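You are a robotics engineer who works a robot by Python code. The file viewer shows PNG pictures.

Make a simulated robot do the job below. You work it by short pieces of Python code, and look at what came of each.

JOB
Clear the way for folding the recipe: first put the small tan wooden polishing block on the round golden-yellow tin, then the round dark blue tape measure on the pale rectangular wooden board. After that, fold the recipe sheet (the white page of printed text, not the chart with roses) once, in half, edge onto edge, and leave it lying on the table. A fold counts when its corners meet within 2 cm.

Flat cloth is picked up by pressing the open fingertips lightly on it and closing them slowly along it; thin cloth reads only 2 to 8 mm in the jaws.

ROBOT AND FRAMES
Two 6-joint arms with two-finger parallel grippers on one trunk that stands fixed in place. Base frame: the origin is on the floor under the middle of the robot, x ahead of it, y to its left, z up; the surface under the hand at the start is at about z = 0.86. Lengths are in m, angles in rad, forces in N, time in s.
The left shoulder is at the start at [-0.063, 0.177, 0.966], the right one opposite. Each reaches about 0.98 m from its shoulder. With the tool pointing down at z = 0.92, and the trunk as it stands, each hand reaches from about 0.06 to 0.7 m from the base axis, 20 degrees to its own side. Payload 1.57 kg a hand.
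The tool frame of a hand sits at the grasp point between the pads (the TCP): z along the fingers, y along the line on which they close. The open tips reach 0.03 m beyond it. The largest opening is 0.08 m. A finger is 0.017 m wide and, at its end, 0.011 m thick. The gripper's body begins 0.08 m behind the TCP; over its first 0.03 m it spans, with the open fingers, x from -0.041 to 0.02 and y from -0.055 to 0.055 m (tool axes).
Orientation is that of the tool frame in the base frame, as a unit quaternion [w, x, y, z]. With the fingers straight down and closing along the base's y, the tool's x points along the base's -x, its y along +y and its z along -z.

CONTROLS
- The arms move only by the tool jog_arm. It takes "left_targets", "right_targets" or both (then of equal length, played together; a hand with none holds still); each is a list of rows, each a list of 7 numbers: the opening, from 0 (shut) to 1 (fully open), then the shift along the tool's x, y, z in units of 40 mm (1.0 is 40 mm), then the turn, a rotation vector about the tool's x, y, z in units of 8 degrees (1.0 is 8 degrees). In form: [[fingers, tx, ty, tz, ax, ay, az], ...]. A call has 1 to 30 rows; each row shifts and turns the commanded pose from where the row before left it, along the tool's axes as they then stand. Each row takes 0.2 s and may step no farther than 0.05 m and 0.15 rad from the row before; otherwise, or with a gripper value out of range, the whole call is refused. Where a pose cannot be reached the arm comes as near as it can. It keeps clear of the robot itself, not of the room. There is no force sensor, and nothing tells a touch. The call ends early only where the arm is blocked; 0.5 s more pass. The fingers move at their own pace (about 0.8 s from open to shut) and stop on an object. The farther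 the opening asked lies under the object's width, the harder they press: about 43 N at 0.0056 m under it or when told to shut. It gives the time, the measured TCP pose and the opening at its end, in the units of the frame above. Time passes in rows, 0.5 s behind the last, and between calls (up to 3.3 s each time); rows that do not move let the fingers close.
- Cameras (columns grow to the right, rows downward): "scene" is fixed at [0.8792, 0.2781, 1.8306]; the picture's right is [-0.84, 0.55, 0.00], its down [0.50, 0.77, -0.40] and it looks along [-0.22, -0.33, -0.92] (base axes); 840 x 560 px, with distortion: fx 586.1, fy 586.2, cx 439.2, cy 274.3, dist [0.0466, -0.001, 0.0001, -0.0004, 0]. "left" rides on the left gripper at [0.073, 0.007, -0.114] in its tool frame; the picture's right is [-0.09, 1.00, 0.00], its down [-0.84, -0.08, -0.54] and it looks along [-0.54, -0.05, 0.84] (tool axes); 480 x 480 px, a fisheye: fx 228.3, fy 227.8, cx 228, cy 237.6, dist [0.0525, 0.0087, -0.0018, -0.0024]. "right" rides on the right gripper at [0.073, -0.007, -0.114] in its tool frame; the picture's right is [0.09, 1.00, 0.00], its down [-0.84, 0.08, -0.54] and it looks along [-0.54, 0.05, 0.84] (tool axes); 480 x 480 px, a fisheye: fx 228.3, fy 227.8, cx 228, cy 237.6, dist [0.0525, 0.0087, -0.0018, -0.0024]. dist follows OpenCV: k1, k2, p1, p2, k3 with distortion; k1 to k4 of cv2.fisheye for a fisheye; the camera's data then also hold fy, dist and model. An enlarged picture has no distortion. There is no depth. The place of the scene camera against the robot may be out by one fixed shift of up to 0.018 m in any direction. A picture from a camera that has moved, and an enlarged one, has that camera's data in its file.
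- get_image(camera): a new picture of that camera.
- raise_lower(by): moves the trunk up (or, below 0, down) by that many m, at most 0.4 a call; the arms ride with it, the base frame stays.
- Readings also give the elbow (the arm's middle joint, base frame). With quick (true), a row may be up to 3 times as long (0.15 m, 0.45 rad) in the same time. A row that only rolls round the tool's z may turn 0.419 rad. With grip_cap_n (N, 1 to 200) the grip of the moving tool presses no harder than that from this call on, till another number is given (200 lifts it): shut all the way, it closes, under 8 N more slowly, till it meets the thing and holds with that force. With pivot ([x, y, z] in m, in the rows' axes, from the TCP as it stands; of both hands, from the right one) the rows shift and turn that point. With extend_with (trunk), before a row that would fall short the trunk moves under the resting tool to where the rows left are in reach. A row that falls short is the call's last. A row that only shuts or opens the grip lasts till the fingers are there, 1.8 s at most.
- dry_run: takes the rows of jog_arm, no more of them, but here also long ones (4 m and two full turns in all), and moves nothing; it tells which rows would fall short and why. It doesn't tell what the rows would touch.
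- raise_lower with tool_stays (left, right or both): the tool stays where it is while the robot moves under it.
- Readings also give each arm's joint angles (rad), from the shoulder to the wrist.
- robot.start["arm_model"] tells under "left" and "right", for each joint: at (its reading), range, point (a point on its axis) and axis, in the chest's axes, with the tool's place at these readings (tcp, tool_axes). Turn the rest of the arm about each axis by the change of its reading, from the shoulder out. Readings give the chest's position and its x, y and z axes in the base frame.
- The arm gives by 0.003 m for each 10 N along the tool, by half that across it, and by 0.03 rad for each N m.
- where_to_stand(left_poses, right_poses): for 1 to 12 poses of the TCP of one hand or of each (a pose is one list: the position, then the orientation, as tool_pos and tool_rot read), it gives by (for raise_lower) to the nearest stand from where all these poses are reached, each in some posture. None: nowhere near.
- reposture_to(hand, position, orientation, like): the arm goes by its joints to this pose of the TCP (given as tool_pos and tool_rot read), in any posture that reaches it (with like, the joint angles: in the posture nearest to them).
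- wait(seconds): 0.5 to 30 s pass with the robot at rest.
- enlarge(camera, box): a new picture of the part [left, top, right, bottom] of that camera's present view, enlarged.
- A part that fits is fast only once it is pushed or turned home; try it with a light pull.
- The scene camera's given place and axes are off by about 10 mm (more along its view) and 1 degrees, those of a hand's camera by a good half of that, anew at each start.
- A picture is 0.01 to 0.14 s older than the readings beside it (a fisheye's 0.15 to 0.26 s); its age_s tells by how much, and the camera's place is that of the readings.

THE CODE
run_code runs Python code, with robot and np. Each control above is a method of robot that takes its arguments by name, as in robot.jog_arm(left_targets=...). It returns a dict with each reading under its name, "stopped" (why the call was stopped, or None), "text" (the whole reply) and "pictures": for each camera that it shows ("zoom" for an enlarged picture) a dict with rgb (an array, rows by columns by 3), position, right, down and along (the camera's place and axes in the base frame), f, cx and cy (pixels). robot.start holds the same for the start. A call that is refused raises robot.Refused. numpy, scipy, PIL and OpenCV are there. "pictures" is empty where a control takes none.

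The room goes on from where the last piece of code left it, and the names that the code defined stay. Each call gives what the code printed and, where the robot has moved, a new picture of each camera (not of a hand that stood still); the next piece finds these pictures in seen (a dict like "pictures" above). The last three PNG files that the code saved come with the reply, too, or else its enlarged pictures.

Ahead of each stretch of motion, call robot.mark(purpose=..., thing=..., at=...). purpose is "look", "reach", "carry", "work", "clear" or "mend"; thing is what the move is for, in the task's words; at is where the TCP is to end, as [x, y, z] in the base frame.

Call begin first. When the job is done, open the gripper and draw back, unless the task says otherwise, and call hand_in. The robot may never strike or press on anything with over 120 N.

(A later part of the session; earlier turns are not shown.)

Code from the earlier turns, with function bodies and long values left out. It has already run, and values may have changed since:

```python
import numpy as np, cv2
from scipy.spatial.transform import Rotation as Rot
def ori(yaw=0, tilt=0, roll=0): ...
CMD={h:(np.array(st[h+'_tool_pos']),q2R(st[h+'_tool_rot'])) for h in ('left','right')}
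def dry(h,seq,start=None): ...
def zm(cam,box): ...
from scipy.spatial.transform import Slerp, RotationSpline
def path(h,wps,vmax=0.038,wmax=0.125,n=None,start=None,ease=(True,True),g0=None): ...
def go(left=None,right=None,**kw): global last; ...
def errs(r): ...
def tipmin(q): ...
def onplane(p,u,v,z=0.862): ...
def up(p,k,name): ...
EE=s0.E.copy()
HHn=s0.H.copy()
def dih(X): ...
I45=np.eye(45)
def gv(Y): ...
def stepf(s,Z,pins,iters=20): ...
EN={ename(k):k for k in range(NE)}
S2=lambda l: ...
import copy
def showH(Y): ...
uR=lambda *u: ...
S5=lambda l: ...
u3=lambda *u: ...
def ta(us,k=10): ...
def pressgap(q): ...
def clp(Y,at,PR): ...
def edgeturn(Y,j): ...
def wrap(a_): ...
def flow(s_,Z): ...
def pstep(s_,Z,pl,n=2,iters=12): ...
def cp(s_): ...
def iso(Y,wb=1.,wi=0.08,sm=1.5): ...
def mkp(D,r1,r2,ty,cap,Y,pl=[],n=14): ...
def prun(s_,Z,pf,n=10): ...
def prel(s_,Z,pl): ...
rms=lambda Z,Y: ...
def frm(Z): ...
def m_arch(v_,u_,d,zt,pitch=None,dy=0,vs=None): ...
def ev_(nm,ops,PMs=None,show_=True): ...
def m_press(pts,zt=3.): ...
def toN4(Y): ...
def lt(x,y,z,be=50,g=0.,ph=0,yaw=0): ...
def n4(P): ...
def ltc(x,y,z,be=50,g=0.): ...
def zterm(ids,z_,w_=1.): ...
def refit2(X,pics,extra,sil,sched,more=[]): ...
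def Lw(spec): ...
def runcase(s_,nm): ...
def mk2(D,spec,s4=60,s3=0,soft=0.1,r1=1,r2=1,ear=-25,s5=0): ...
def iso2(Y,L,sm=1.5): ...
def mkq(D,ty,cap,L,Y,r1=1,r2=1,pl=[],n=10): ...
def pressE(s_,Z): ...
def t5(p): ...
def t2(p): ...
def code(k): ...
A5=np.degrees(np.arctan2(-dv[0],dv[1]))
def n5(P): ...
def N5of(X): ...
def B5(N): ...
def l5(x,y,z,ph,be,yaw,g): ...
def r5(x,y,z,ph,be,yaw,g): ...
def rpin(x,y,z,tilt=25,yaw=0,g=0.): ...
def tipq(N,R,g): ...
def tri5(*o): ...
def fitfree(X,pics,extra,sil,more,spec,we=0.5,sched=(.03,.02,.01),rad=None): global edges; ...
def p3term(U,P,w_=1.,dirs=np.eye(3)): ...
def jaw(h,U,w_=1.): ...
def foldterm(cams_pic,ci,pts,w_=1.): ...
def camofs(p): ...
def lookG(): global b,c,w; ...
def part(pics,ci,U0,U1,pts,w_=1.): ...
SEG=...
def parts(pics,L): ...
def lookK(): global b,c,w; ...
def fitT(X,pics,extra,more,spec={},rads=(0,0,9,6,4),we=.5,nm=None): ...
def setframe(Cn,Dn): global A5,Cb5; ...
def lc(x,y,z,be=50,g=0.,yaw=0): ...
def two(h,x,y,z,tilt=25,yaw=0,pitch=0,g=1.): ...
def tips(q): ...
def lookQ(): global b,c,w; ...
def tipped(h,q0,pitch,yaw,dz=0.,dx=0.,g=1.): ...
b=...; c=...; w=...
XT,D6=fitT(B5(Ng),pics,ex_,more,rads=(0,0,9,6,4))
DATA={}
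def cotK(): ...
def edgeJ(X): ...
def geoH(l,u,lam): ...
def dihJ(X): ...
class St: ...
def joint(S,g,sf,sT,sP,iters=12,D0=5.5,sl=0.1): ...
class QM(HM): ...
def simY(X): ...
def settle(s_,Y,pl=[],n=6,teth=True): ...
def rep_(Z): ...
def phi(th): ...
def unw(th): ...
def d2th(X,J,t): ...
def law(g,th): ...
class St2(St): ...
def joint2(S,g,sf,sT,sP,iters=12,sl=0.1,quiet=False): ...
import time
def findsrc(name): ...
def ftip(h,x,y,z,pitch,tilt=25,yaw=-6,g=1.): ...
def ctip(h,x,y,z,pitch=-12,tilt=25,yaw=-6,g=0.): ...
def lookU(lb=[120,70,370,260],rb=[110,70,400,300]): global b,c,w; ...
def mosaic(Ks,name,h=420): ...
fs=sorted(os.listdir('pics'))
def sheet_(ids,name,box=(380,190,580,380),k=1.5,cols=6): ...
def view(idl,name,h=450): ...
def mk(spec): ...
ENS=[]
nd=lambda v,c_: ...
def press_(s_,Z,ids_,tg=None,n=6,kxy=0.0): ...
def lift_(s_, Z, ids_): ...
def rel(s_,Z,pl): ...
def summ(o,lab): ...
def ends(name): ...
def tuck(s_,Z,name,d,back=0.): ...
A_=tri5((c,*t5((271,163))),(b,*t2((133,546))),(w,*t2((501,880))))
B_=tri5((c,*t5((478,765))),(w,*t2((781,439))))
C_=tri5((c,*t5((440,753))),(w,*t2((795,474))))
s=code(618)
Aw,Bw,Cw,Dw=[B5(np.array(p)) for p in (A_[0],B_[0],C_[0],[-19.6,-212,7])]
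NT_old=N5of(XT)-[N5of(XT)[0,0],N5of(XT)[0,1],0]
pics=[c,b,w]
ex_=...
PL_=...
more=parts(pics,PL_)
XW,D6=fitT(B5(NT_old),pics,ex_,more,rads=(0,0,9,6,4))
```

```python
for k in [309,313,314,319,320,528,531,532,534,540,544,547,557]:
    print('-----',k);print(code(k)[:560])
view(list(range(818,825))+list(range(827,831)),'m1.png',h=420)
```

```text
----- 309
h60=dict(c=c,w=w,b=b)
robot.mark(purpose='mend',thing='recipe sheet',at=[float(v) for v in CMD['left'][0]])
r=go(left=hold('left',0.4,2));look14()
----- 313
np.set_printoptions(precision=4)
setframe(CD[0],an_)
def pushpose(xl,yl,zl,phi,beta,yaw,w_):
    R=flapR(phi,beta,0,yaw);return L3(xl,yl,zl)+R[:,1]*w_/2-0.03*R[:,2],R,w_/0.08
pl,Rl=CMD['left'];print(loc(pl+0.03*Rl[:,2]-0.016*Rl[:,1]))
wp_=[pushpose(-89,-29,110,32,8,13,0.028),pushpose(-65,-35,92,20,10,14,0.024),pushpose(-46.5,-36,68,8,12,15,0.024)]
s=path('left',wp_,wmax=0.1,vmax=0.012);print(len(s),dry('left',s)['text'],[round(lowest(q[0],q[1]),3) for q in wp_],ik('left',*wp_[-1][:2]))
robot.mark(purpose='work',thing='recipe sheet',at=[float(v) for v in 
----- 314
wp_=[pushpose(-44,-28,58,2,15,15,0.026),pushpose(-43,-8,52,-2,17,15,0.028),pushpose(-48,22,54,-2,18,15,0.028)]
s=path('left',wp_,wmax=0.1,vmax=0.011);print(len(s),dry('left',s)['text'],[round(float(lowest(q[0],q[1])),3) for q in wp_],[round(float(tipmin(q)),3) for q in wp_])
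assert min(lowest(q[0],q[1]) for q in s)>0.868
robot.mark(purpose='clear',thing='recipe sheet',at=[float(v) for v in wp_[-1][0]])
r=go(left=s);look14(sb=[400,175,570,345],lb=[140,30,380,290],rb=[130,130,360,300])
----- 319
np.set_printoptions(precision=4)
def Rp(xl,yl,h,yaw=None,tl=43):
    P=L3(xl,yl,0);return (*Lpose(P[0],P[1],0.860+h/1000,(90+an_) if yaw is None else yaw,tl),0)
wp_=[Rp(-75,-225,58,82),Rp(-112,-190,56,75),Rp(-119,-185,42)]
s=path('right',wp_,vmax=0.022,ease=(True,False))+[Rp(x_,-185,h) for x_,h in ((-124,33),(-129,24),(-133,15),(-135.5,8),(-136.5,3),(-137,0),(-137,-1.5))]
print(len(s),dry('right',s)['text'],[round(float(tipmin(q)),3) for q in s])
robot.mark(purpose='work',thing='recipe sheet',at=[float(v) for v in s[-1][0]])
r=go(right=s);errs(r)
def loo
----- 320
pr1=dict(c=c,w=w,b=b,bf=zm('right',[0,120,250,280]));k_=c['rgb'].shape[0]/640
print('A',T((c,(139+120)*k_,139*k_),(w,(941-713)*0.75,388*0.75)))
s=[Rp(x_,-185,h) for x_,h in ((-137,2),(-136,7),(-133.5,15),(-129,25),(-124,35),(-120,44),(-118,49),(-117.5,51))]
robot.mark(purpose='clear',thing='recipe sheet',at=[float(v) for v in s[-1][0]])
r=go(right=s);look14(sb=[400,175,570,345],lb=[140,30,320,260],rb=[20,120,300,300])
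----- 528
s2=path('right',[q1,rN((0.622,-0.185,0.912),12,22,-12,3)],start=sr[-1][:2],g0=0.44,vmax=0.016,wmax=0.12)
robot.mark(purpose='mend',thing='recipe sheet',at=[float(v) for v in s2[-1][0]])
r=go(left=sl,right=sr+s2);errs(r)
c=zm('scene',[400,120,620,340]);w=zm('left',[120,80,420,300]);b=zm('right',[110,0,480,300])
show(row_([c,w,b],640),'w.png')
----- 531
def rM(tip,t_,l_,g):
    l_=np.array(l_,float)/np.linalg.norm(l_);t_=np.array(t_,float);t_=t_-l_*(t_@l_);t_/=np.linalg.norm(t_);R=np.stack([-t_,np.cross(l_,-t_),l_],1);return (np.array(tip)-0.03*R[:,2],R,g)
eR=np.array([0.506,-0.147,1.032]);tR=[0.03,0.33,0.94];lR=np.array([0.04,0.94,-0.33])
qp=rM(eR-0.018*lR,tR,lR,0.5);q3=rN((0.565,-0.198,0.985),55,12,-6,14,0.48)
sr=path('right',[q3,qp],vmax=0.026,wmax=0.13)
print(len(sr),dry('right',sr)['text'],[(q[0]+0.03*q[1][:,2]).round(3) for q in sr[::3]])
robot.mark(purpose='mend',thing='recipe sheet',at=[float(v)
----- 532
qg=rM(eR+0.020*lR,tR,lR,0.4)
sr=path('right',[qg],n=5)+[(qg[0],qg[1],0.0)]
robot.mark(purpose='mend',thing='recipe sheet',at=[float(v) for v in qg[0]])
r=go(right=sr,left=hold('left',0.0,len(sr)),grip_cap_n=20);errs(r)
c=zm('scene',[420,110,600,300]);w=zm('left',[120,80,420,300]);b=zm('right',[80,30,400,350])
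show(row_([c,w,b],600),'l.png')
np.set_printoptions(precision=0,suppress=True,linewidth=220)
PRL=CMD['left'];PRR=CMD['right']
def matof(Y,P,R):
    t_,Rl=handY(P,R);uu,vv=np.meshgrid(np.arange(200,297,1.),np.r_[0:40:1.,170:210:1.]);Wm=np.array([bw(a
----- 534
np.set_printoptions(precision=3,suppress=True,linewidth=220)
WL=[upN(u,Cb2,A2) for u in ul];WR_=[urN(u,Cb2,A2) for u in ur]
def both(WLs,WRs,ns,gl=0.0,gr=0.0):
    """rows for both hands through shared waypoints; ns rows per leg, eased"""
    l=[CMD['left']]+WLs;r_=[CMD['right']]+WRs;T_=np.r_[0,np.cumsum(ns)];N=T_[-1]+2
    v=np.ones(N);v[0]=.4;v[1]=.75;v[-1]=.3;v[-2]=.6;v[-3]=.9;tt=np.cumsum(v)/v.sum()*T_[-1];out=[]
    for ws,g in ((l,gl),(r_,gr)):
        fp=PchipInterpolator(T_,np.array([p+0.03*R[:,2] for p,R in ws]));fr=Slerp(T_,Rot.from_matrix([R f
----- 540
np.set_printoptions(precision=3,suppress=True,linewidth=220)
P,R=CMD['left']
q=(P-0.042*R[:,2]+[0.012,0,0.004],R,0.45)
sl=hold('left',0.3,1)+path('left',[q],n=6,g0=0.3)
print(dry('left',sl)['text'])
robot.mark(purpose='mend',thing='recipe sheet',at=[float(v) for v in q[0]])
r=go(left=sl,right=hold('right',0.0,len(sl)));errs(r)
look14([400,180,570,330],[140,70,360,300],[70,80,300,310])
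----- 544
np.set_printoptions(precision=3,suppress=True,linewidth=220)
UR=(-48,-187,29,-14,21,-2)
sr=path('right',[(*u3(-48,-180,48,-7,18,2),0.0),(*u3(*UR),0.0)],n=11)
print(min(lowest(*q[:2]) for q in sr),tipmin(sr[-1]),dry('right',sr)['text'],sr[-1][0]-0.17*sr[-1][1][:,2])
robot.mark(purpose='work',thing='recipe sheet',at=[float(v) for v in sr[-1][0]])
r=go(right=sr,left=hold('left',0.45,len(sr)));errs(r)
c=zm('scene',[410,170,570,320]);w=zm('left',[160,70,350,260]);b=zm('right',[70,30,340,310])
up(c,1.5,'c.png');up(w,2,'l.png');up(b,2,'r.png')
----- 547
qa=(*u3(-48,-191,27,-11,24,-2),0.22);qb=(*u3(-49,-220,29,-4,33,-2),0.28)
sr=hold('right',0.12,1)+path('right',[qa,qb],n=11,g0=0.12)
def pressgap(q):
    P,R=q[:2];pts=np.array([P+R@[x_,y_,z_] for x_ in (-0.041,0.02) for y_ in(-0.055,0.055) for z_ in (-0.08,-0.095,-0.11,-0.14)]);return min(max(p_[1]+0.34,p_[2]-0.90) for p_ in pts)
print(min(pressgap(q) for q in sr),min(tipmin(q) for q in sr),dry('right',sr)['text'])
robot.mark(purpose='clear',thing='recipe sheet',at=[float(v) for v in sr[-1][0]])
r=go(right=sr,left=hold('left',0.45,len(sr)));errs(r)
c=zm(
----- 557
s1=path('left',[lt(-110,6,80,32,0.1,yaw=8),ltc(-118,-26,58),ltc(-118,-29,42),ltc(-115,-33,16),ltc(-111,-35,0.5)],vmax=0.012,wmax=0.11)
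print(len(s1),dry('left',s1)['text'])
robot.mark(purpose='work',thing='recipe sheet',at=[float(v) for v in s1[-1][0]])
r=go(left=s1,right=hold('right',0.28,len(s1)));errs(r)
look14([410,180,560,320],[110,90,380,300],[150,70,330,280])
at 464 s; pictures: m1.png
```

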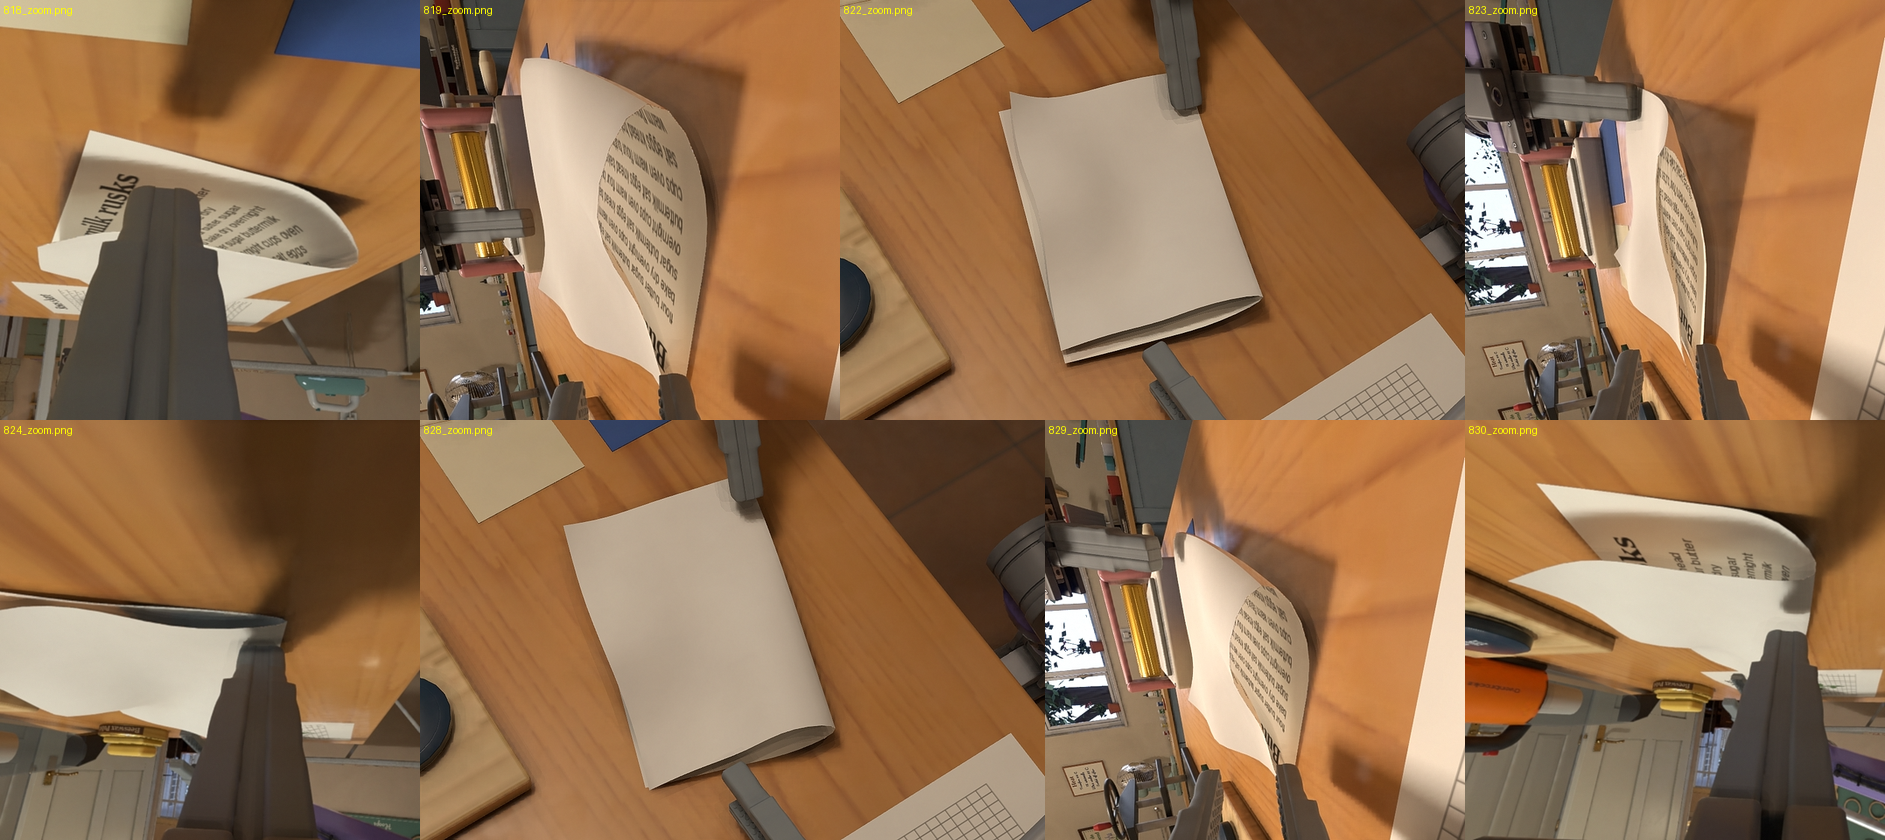

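```python
t0=time.time()
hn={}
inv={v:k for k,v in EN.items()}
Ekey={tuple(sorted(map(int,e))):i for i,e in enumerate(EE)}
for j,h in enumerate(HHn):
    hn[inv[Ekey[tuple(sorted(map(int,h[:2])))]]]=j
print(list(hn)[:5],np.degrees(dih(ENS[0][1])[0][[hn['lat(4,1)'],hn['lat(5,0)'],hn['lat(5,3)']]]))
def gather(s_,Z,spec,d,front,sets={}):
    s_=copy.copy(s_);s_.L=s_.L.copy();s_.th0=s_.th0.copy();L0=s_.L.copy();T0=s_.th0.copy()
    Z=press_(s_,Z,front,kxy=0.001);sg=np.sign(dih(ENS[0][1])[0][hn['lat(5,0)']])
    for a in (.25,.5,.75,1):
        for k,f_ in spec.items(): s_.L[EN[k]]=L0[EN[k]]-a*d*f_
        for k,f_ in sets.items(): s_.th0[hn[k]]=T0[hn[k]]+a*sg*np.radians(d*f_)
        Z=stepf(s_,Z,[(I45[i],Z[i]*[1,1,0]+[0,0,2.6],[0,0,.3]) for i in front])
    return s_,rel(s_,Z,[(I45[i],Z) for i in front])
for lab,spec,front in (('c3 4-6',{'lon(4,3)':.5,'lon(5,3)':.5},[nd(6,3)]),('c4 4-6',{'lon(4,4)':.5,'lon(5,4)':.5},[nd(6,4)]),('c3+4 4-6',{'lon(4,4)':.5,'lon(5,4)':.5,'lon(4,3)':.5,'lon(5,3)':.5,'diag(4,3)':.29,'diag(5,3)':.29},[nd(6,3),nd(6,4)]),
    ('c3 5-7',{'lon(6,3)':.5,'lon(5,3)':.5},[nd(7,3)]),('c4 5-7',{'lon(6,4)':.5,'lon(5,4)':.5},[nd(7,4)]),('c2 4-6',{'lon(4,2)':.5,'lon(5,2)':.5},[nd(6,2)])):
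    for d in (4,7,11):
        summ([np.r_[gv(gather(s_,Z,spec,d,front)[1])] for (s_,Z) in ENS],'%s %d'%(lab,d))
for lab,sets,front in (('set v5',{'lat(5,2)':1,'lat(5,3)':1},[nd(6,3)]),('set v6',{'lat(6,2)':1,'lat(6,3)':1},[nd(7,3)])):
    for d in (20,40):
        summ([np.r_[gv(gather(s_,Z,{},d,front,sets)[1])] for (s_,Z) in ENS],'%s %d'%(lab,d))
print(time.time()-t0)
```

```text
['diag(0,0)', 'lat(1,0)', 'lon(0,1)', 'diag(0,1)', 'lat(1,1)'] [104.  43.   0.]
c3 4-6 4 [-1.  3.  2. 10.  9. 20.] 3D [24. 16. 30. 23. 43. 25. 19. 24. 43. 27. 16. 21. 43.] pass 3 plan 11
c3 4-6 7 [-4.  4.  2.  6.  7. 12.] 3D [ 9. 26. 23. 14. 34. 14. 12. 14. 30. 12. 13. 25. 24.] pass 7 plan 12
c3 4-6 11 [5. 2. 9. 2. 5. 5.] 3D [11. 25. 20. 10. 24.  9.  9. 13. 27.  9. 17. 33. 11.] pass 9 plan 12
c4 4-6 4 [ 9.  1.  2. 19.  9. 32.] 3D [44. 54. 32. 30. 45. 41. 32. 43. 48. 28. 48. 42. 37.] pass 0 plan 4
c4 4-6 7 [ 9.  1.  2. 17.  9. 29.] 3D [46. 51. 23. 22. 43. 40. 26. 40. 46. 24. 47. 50. 32.] pass 0 plan 7
c4 4-6 11 [13.  1.  5. 16.  7. 24.] 3D [45. 46. 13. 14. 39. 37. 22. 35. 42. 21. 43. 50. 21.] pass 2 plan 7
c3+4 4-6 4 [ 1.  1.  2.  9.  7. 20.] 3D [28. 16. 28. 27. 46. 25. 22. 22. 42. 22. 16. 22. 50.] pass 2 plan 10
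c3+4 4-6 7 [-1.  1.  2.  2.  4. 10.] 3D [18. 12. 24. 17. 37. 11. 11. 10. 30.  6.  8. 24. 40.] pass 8 plan 13
c3+4 4-6 11 [ 1. -1.  7. -4.  2.  7.] 3D [17. 25. 22. 16. 24. 10.  9. 12. 24.  9. 11. 32. 35.] pass 7 plan 12
c3 5-7 4 [-1.  4.  5. 13. 11. 25.] 3D [34. 18. 31. 29. 46. 20. 25. 44. 50. 18. 16. 26. 39.] pass 3 plan 9
c3 5-7 7 [-2.  4. 13.  5. 10. 17.] 3D [25. 17. 25. 17. 32. 16. 25. 34. 40. 18. 16. 27. 31.] pass 5 plan 12
c3 5-7 11 [-3.  5. 14. -0. 11. 19.] 3D [19. 19. 37. 19. 26. 17. 33. 26. 32. 22. 15. 21. 36.] pass 5 plan 11
c4 5-7 4 [ 2.  1.  2. 13.  9. 31.] 3D [35. 45. 30. 19. 43. 37. 38. 40. 47. 32. 28. 37. 17.] pass 2 plan 8
c4 5-7 7 [ 4.  1.  4. 10.  7. 28.] 3D [31. 40. 24. 15. 40. 34. 33. 36. 42. 28. 19. 42. 14.] pass 3 plan 9
c4 5-7 11 [ 5.  1.  6.  7.  6. 24.] 3D [25. 36. 19. 15. 34. 29. 26. 31. 37. 23. 15. 42. 13.] pass 4 plan 11
c2 4-6 4 [ 5.  4.  2. 24. 17. 45.] 3D [56. 52. 47. 63. 58. 51. 48. 58. 57. 53. 62. 47. 59.] pass 0 plan 0
c2 4-6 7 [ 9.  6.  2. 36. 21. 42.] 3D [58. 45. 47. 68. 61. 58. 50. 61. 65. 45. 66. 55. 49.] pass 0 plan 1
c2 4-6 11 [ 9. 11.  2. 39. 26. 37.] 3D [ 61.  51. 288.  72.  65.  65.  51.  66.  85.  48.  70.  59.  51.] pass 0 plan 1
set v5 20 [ 1.  2.  2. 15. 11. 39.] 3D [43. 53. 30. 22. 56. 41. 42. 47. 55. 34. 50. 28. 17.] pass 1 plan 8
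set v5 40 [-5. -1.  2.  0.  3. 21.] 3D [44. 14. 21. 16. 12. 41. 32. 21. 57. 26. 22. 28. 13.] pass 4 plan 10
set v6 20 [ 5.  3.  2. 16. 15. 44.] 3D [35. 61. 54. 52. 63. 38. 64. 44. 66. 29. 53. 44. 52.] pass 0 plan 5
set v6 40 [ 4.  2.  2. 14. 16. 51.] 3D [39. 67. 60. 56. 68. 42. 55. 42. 72. 25. 60. 48. 56.] pass 0 plan 5
83.16956925392151
at 464 s; pictures: none, as the robot has not moved
```

```python
np.set_printoptions(precision=1,suppress=True,linewidth=220)
def span(xf,y,z,w_,tilt=0,yaw=0):
    """right hand, closing along the sheet's x; xf = inner face of the front finger, w_ = opening (mm), z = tips"""
    R=ori(A5+yaw+90,tilt);u=np.array([np.cos(np.radians(yaw)),np.sin(np.radians(yaw))]);p=np.array([xf,y])-u*w_/2
    return (B5(np.array([p[0],p[1],z+8.5*np.sin(np.radians(tilt))]))/1000-0.03*R[:,2],R,w_/80)
print(tips((*CMD['right'],0.)),tips((*CMD['left'],1.)))
q1=span(-63,-153,60,80,4);Rm_=Slerp([0,1],Rot.from_matrix([CMD['right'][1],q1[1]]))(0.5).as_matrix()
qm=((CMD['right'][0]+q1[0])/2+[0,0,0.008],Rm_,0.6)
sr=path('right',[qm,q1,span(-63,-154,42,80,2),span(-66,-156,22,80),span(-69,-157,8,80),span(-70,-157,0.5,80)],vmax=0.012,wmax=0.10)
Pl,Rl=CMD['left'];sl=path('left',[(Pl+[-0.004,0.010,0.018],Rl,1.)],n=6)
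print(len(sr),dry('right',sr)['text'],dry('left',sl)['text'],[round((tipmin(q)-0.86)*1000) for q in sr],[round(q[2],2) for q in sr],min(pressgap(q) for q in sr))
print([tips(q) for q in sr[8:]])
```

```text
[array([ -10.1, -187. ,   65.2]), array([ -20.9, -187.7,   62.9])] [array([-130.9,  -59.3,   66. ]), array([-46.6, -26.3,  56.5])]
16 every row is in reach every row is in reach [63, 65, 66, 66, 67, 67, 66, 65, 62, 52, 41, 30, 19, 10, 4, 2] [0.05, 0.15, 0.3, 0.45, 0.6, 0.69, 0.76, 0.85, 0.97, 1.0, 1.0, 1.0, 1.0, 1.0, 1.0, 1.0] 0.10891327671313433
[[array([ -58. , -161.1,   61.7]), array([-146.4, -161.4,   61. ])], [array([ -57.5, -162. ,   50.9]), array([-148.5, -162. ,   50.9])], [array([ -57.6, -162.6,   39.7]), array([-148.6, -162.6,   39.7])], [array([ -59.2, -163.7,   28.7]), array([-150.2, -163.7,   28.7])], [array([ -61.4, -164.8,   17.7]), array([-152.4, -164.8,   17.7])], [array([ -63.4, -165.5,    8.9]), array([-154.4, -165.5,    8.9])], [array([ -64.2, -165.6,    3.3]), array([-155.2, -165.6,    3.3])], [array([ -64.5, -165.5,    0.5]), array([-155.5, -165.5,    0.5])]]
at 464 s; pictures: scene
```

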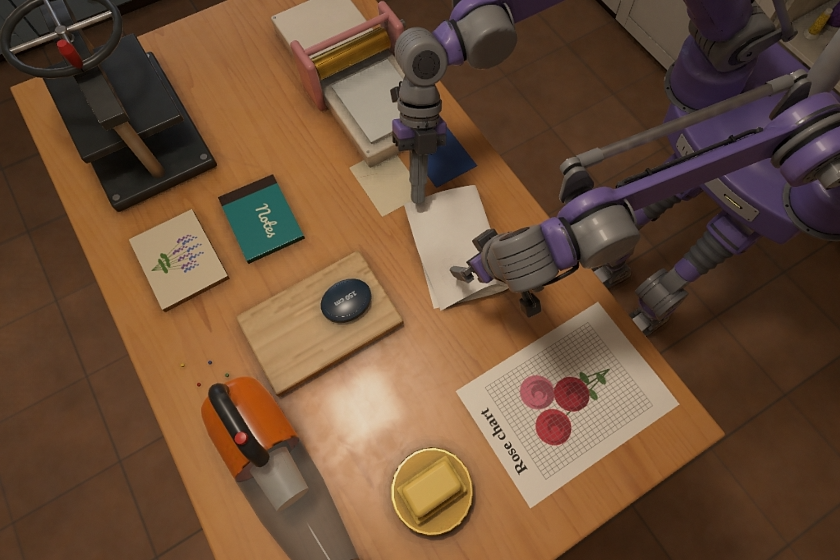

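```python
robot.mark(purpose='mend',thing='recipe sheet',at=[float(v) for v in sr[-1][0]])
r=go(left=sl,right=sr);errs(r)
def lookP(lb=[120,60,370,260],rb=[70,20,390,300],sb=[395,175,560,325]):
    global c,w,b
    c=zm('scene',sb);w=zm('left',lb);b=zm('right',rb);up(c,1.5,'c.png');up(w,2,'l.png');up(b,2,'r.png')
lookP()
```

```text
left [ 0.6 -0.   1. ] err mm [-0.7 -0.1  0.1] rot deg [-0.1  0.2 -0.1] w 0.0801
right [ 0.5 -0.1  0.9] err mm [0.8 0.5 0.8] rot deg [ 0.1  0.4 -0.1] w 0.0802
stopped: None clock 467.7 chest [-0.092, 0.001, 0.9705]
left [-0.7 -0.1  0.1] [-1.7  3.3 -1.1] 0.0801
right [0.8 0.5 0.8] [ 2.5  6.8 -1.5] 0.0802
at 468 s; pictures: scene, right, left, c.png, l.png, r.png
```

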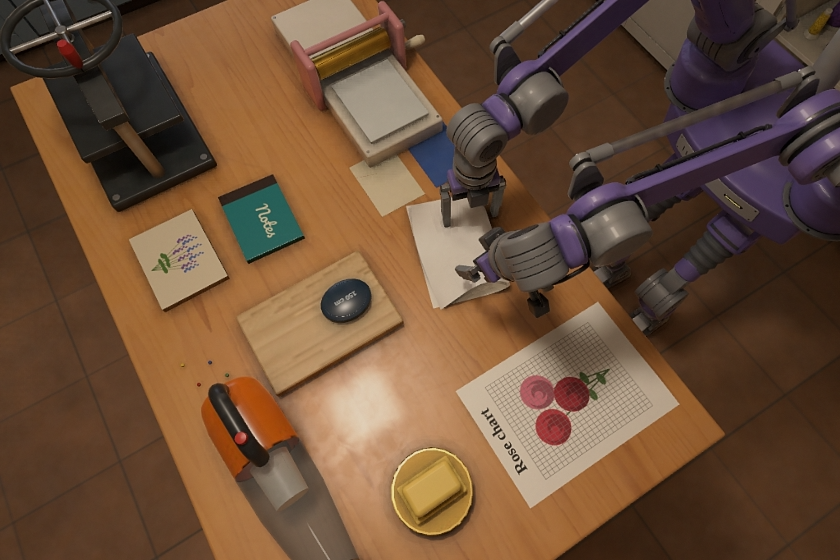

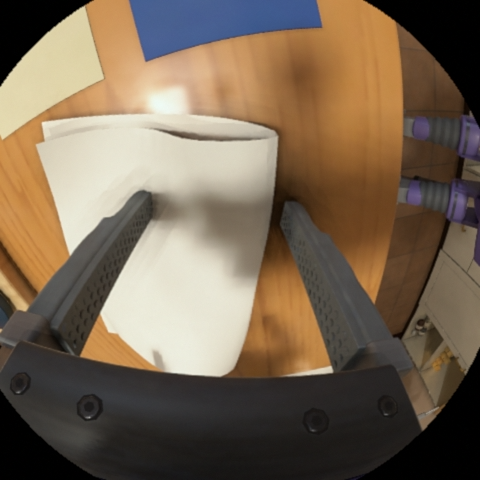

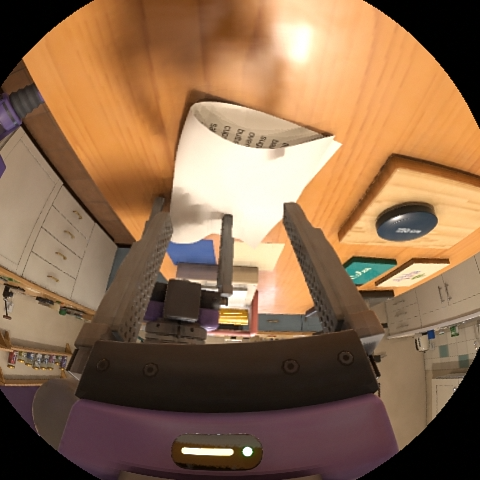

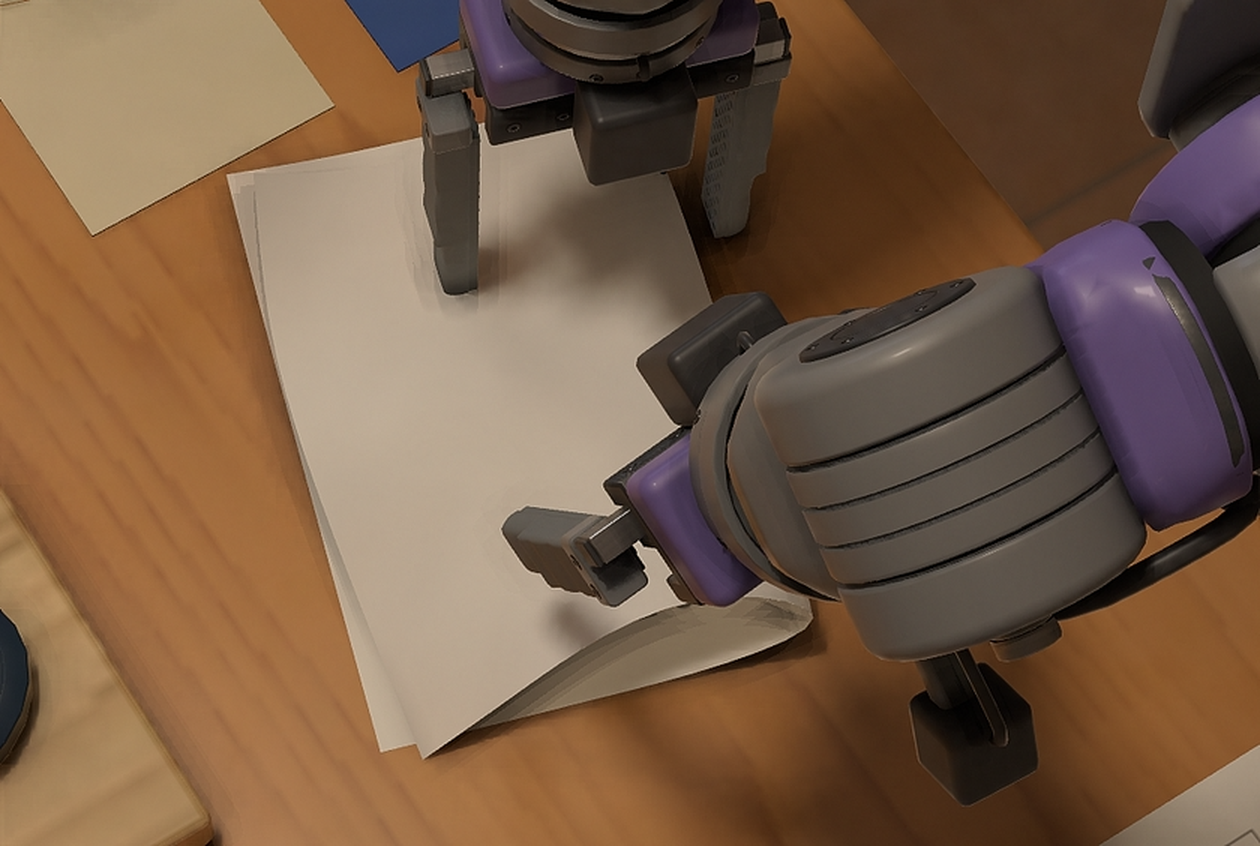

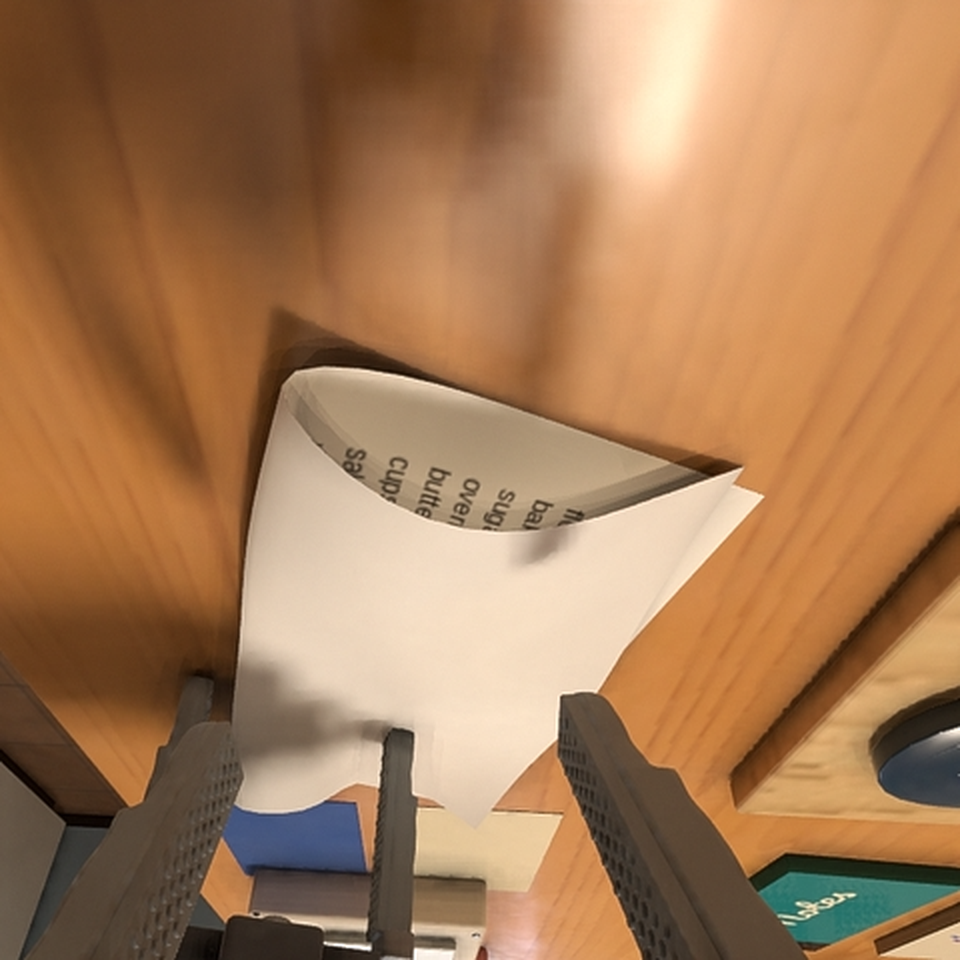

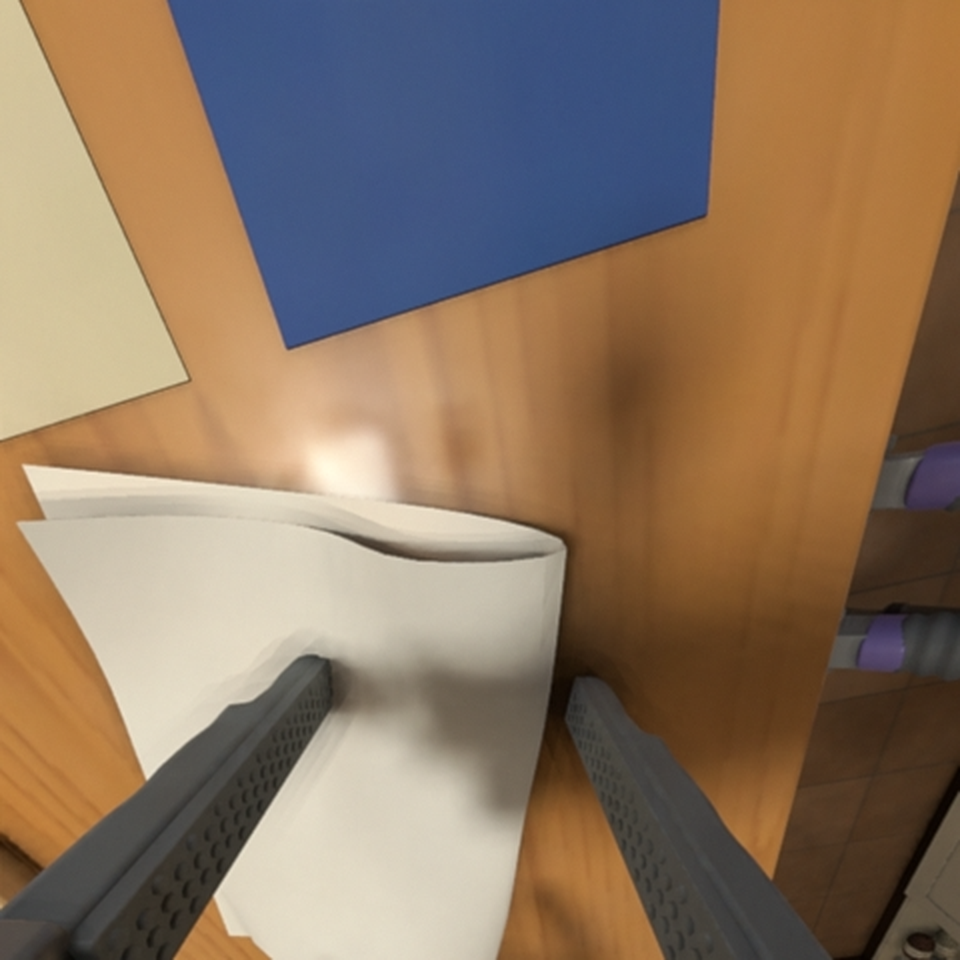

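```python
KX1=(c,b,w)
print('crease end',tri5((b,*t2((566,547))),(w,*t2((238,806)))))
for z_ in (0.875,0.885,0.895): print(z_,n5(onplane(b,*t2((553,690)),z_)),n5(onplane(b,*t2((546,745)),z_)),n5(onplane(c,*t5((690,235)),z_)))
print('A',tri5((c,*t5((228,175))),(b,*t2((18,522))),(w,*t2((477,829)))),'D',n5(onplane(b,*t2((23,465)),0.863)))
print('fingers',n5(onplane(b,*t2((330,659)),0.861)),n5(onplane(b,*t2((576,679)),0.861)))
```

```text
crease end (array([-130. , -204. ,   30.8]), array([0.8, 0.8]))
0.875 [-139.2 -162.7   14. ] [-140.8 -142.5   14. ] [-140.2 -144.2   14. ]
0.885 [-136.5 -167.1   24. ] [-137.9 -148.7   24. ] [-137.9 -139.    24. ]
0.895 [-133.7 -171.6   34. ] [-135. -155.   34.] [-135.6 -133.9   34. ]
A (array([  -2.4, -199.7,   18.9]), array([3.7, 2.9, 2.3])) D [   3.7 -208.3    2. ]
fingers [ -67.5 -161.7    0. ] [-150.2 -161.1    0. ]
at 468 s; pictures: none, as the robot has not moved
```

```python
sr=[span(-70,-157,z_,w_) for z_,w_ in ((0,76),(-0.6,72),(-1,68))]+[span(-70-4*k,-157,-1,68-4*k) for k in (1,2,3)]
sr+=[sr[-1]]
print(dry('right',sr)['text'])
robot.mark(purpose='mend',thing='recipe sheet',at=[float(v) for v in sr[-1][0]])
r=go(right=sr);errs(r)
lookP()
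```

```text
every row is in reach
left [ 0.6 -0.   1. ] err mm [-1.1  0.   0.5] rot deg [-0.   0.2 -0.2] w 0.0801
right [ 0.5 -0.1  0.9] err mm [-0.2  0.8  2.1] rot deg [ 0.3 -0.1 -0.1] w 0.0594
stopped: None clock 470.1 chest [-0.0924, 0.0011, 0.9705]
left [-1.1  0.   0.5] [-0.6  4.1 -4.3] 0.0801
right [-0.2  0.8  2.1] [ 5.6 -0.9 -1.5] 0.0594
at 471 s; pictures: scene, right, c.png, l.png, r.png
```

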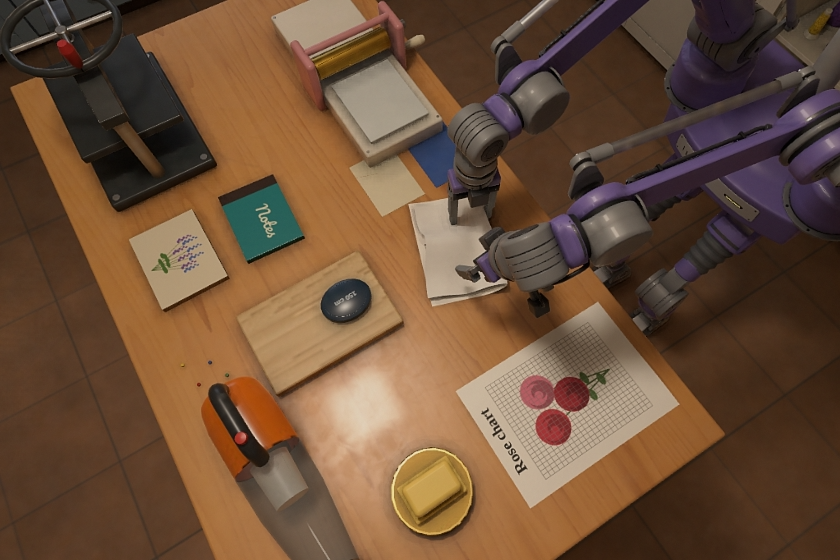

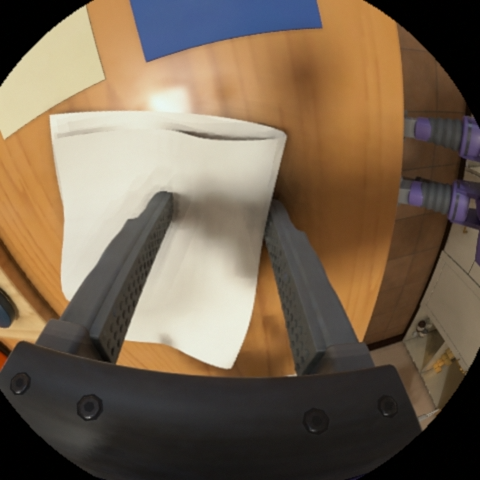

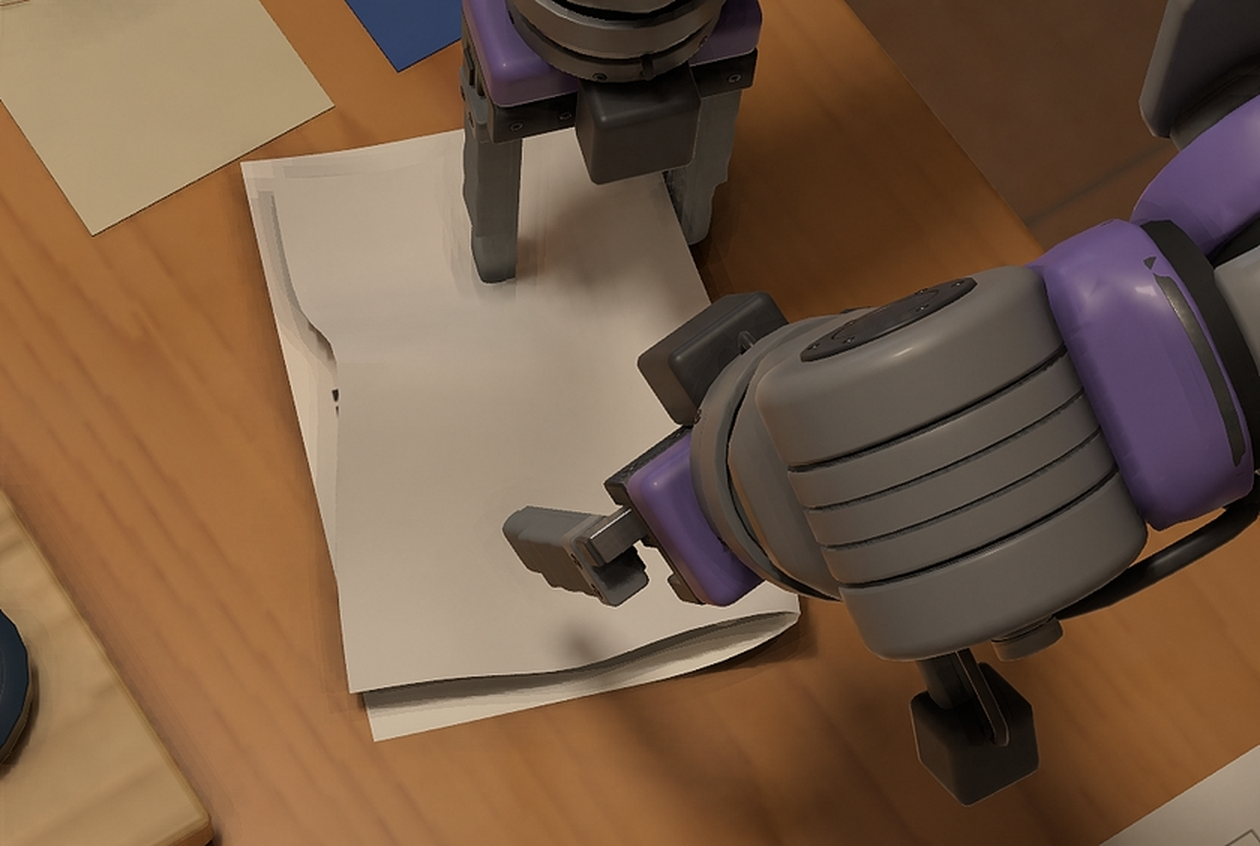

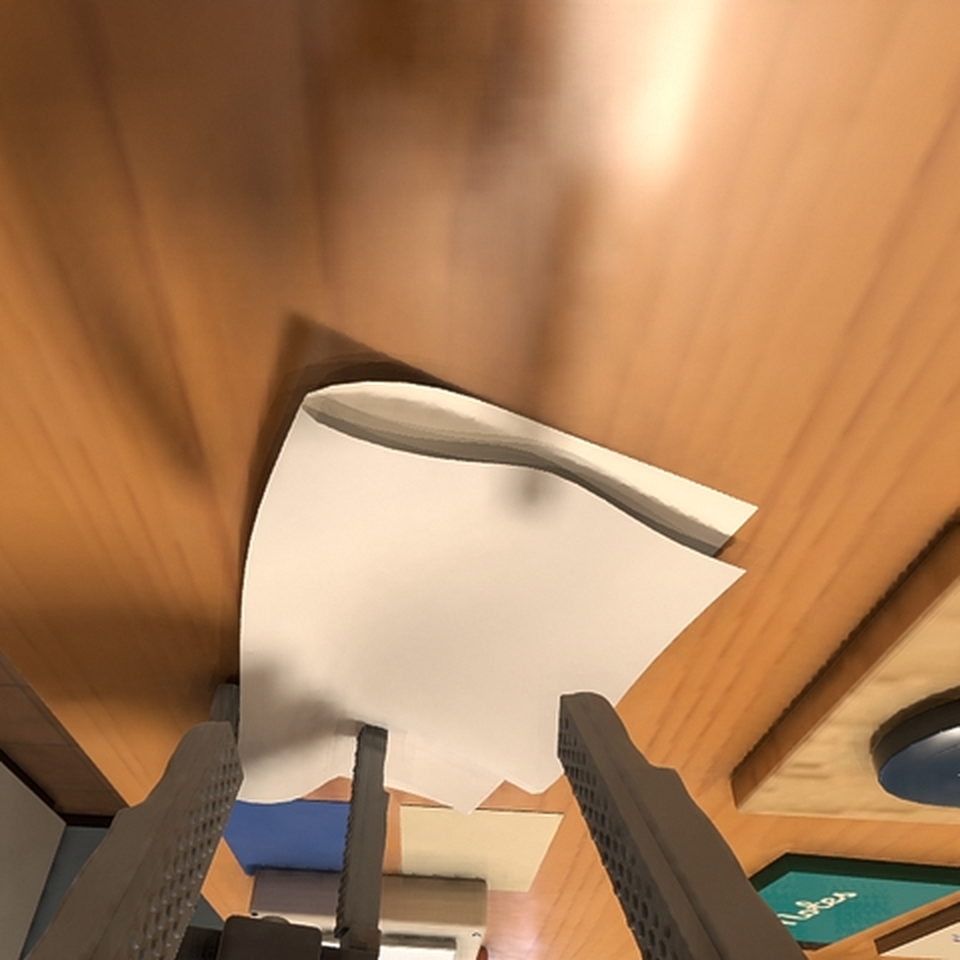

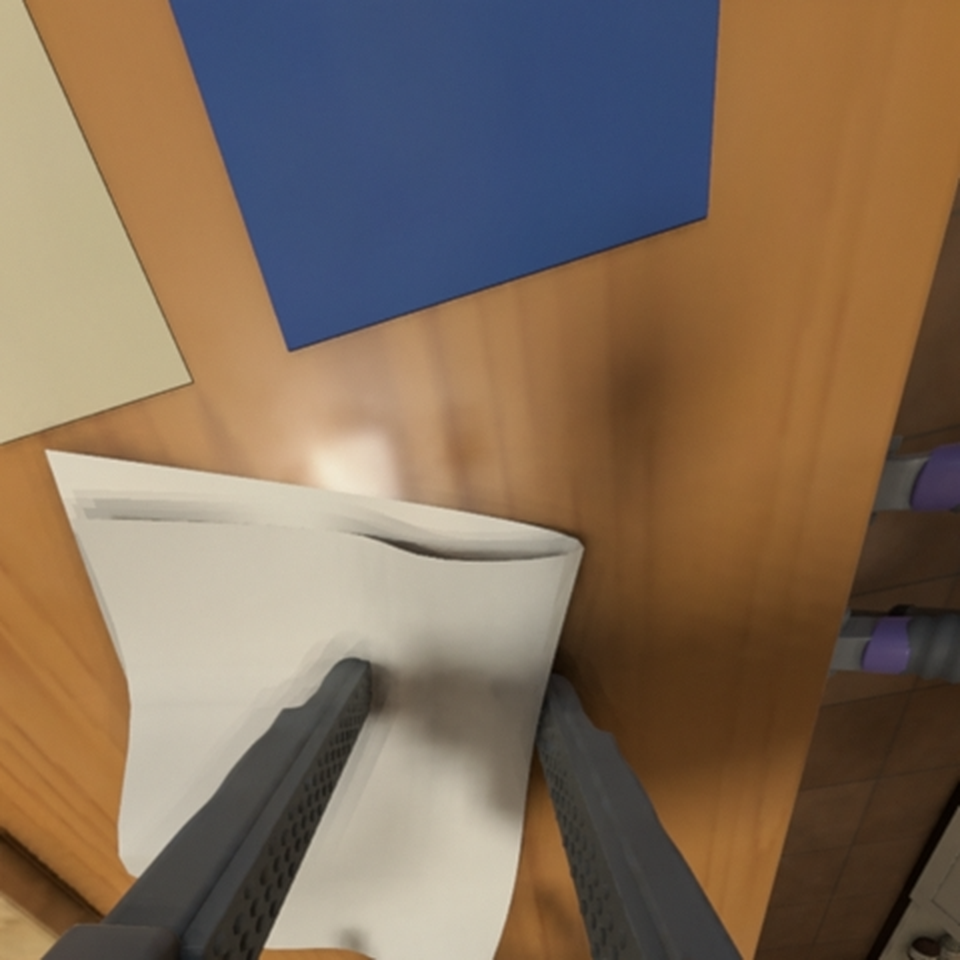

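```python
KX2=(c,b,w)
sr=[span(-81,-157,z_,w_) for z_,w_ in ((-0.5,62),(0.3,68),(1.2,74))]
sr+=[span(x_,-157,z_,80 if z_>4 else 77,t_) for x_,z_,t_ in ((-81,3,0),(-80.5,6,0),(-80,10,0),(-79,16,1),(-78,23,2),(-76,31,4),(-74,40,6),(-72,50,9),(-70,60,12),(-68,68,15),(-67,73,17))]
print(dry('right',sr)['text'])
robot.mark(purpose='clear',thing='recipe sheet',at=[float(v) for v in sr[-1][0]])
r=go(right=sr);errs(r)
lookP(rb=[70,60,350,290])
```

```text
every row is in reach
left [ 0.6 -0.   1. ] err mm [-0.8 -0.2  0.2] rot deg [ 0.1  0.2 -0.1] w 0.0801
right [ 0.5 -0.2  1. ] err mm [ 0.6 -1.   0.8] rot deg [-0.1  0.1 -0. ] w 0.0799
stopped: None clock 473.9 chest [-0.0921, 0.0009, 0.9705]
left [-0.8 -0.2  0.2] [ 1.3  3.  -2.7] 0.0801
right [ 0.6 -1.   0.8] [-1.9  1.7 -0.4] 0.0799
at 474 s; pictures: scene, right, c.png, l.png, r.png
```

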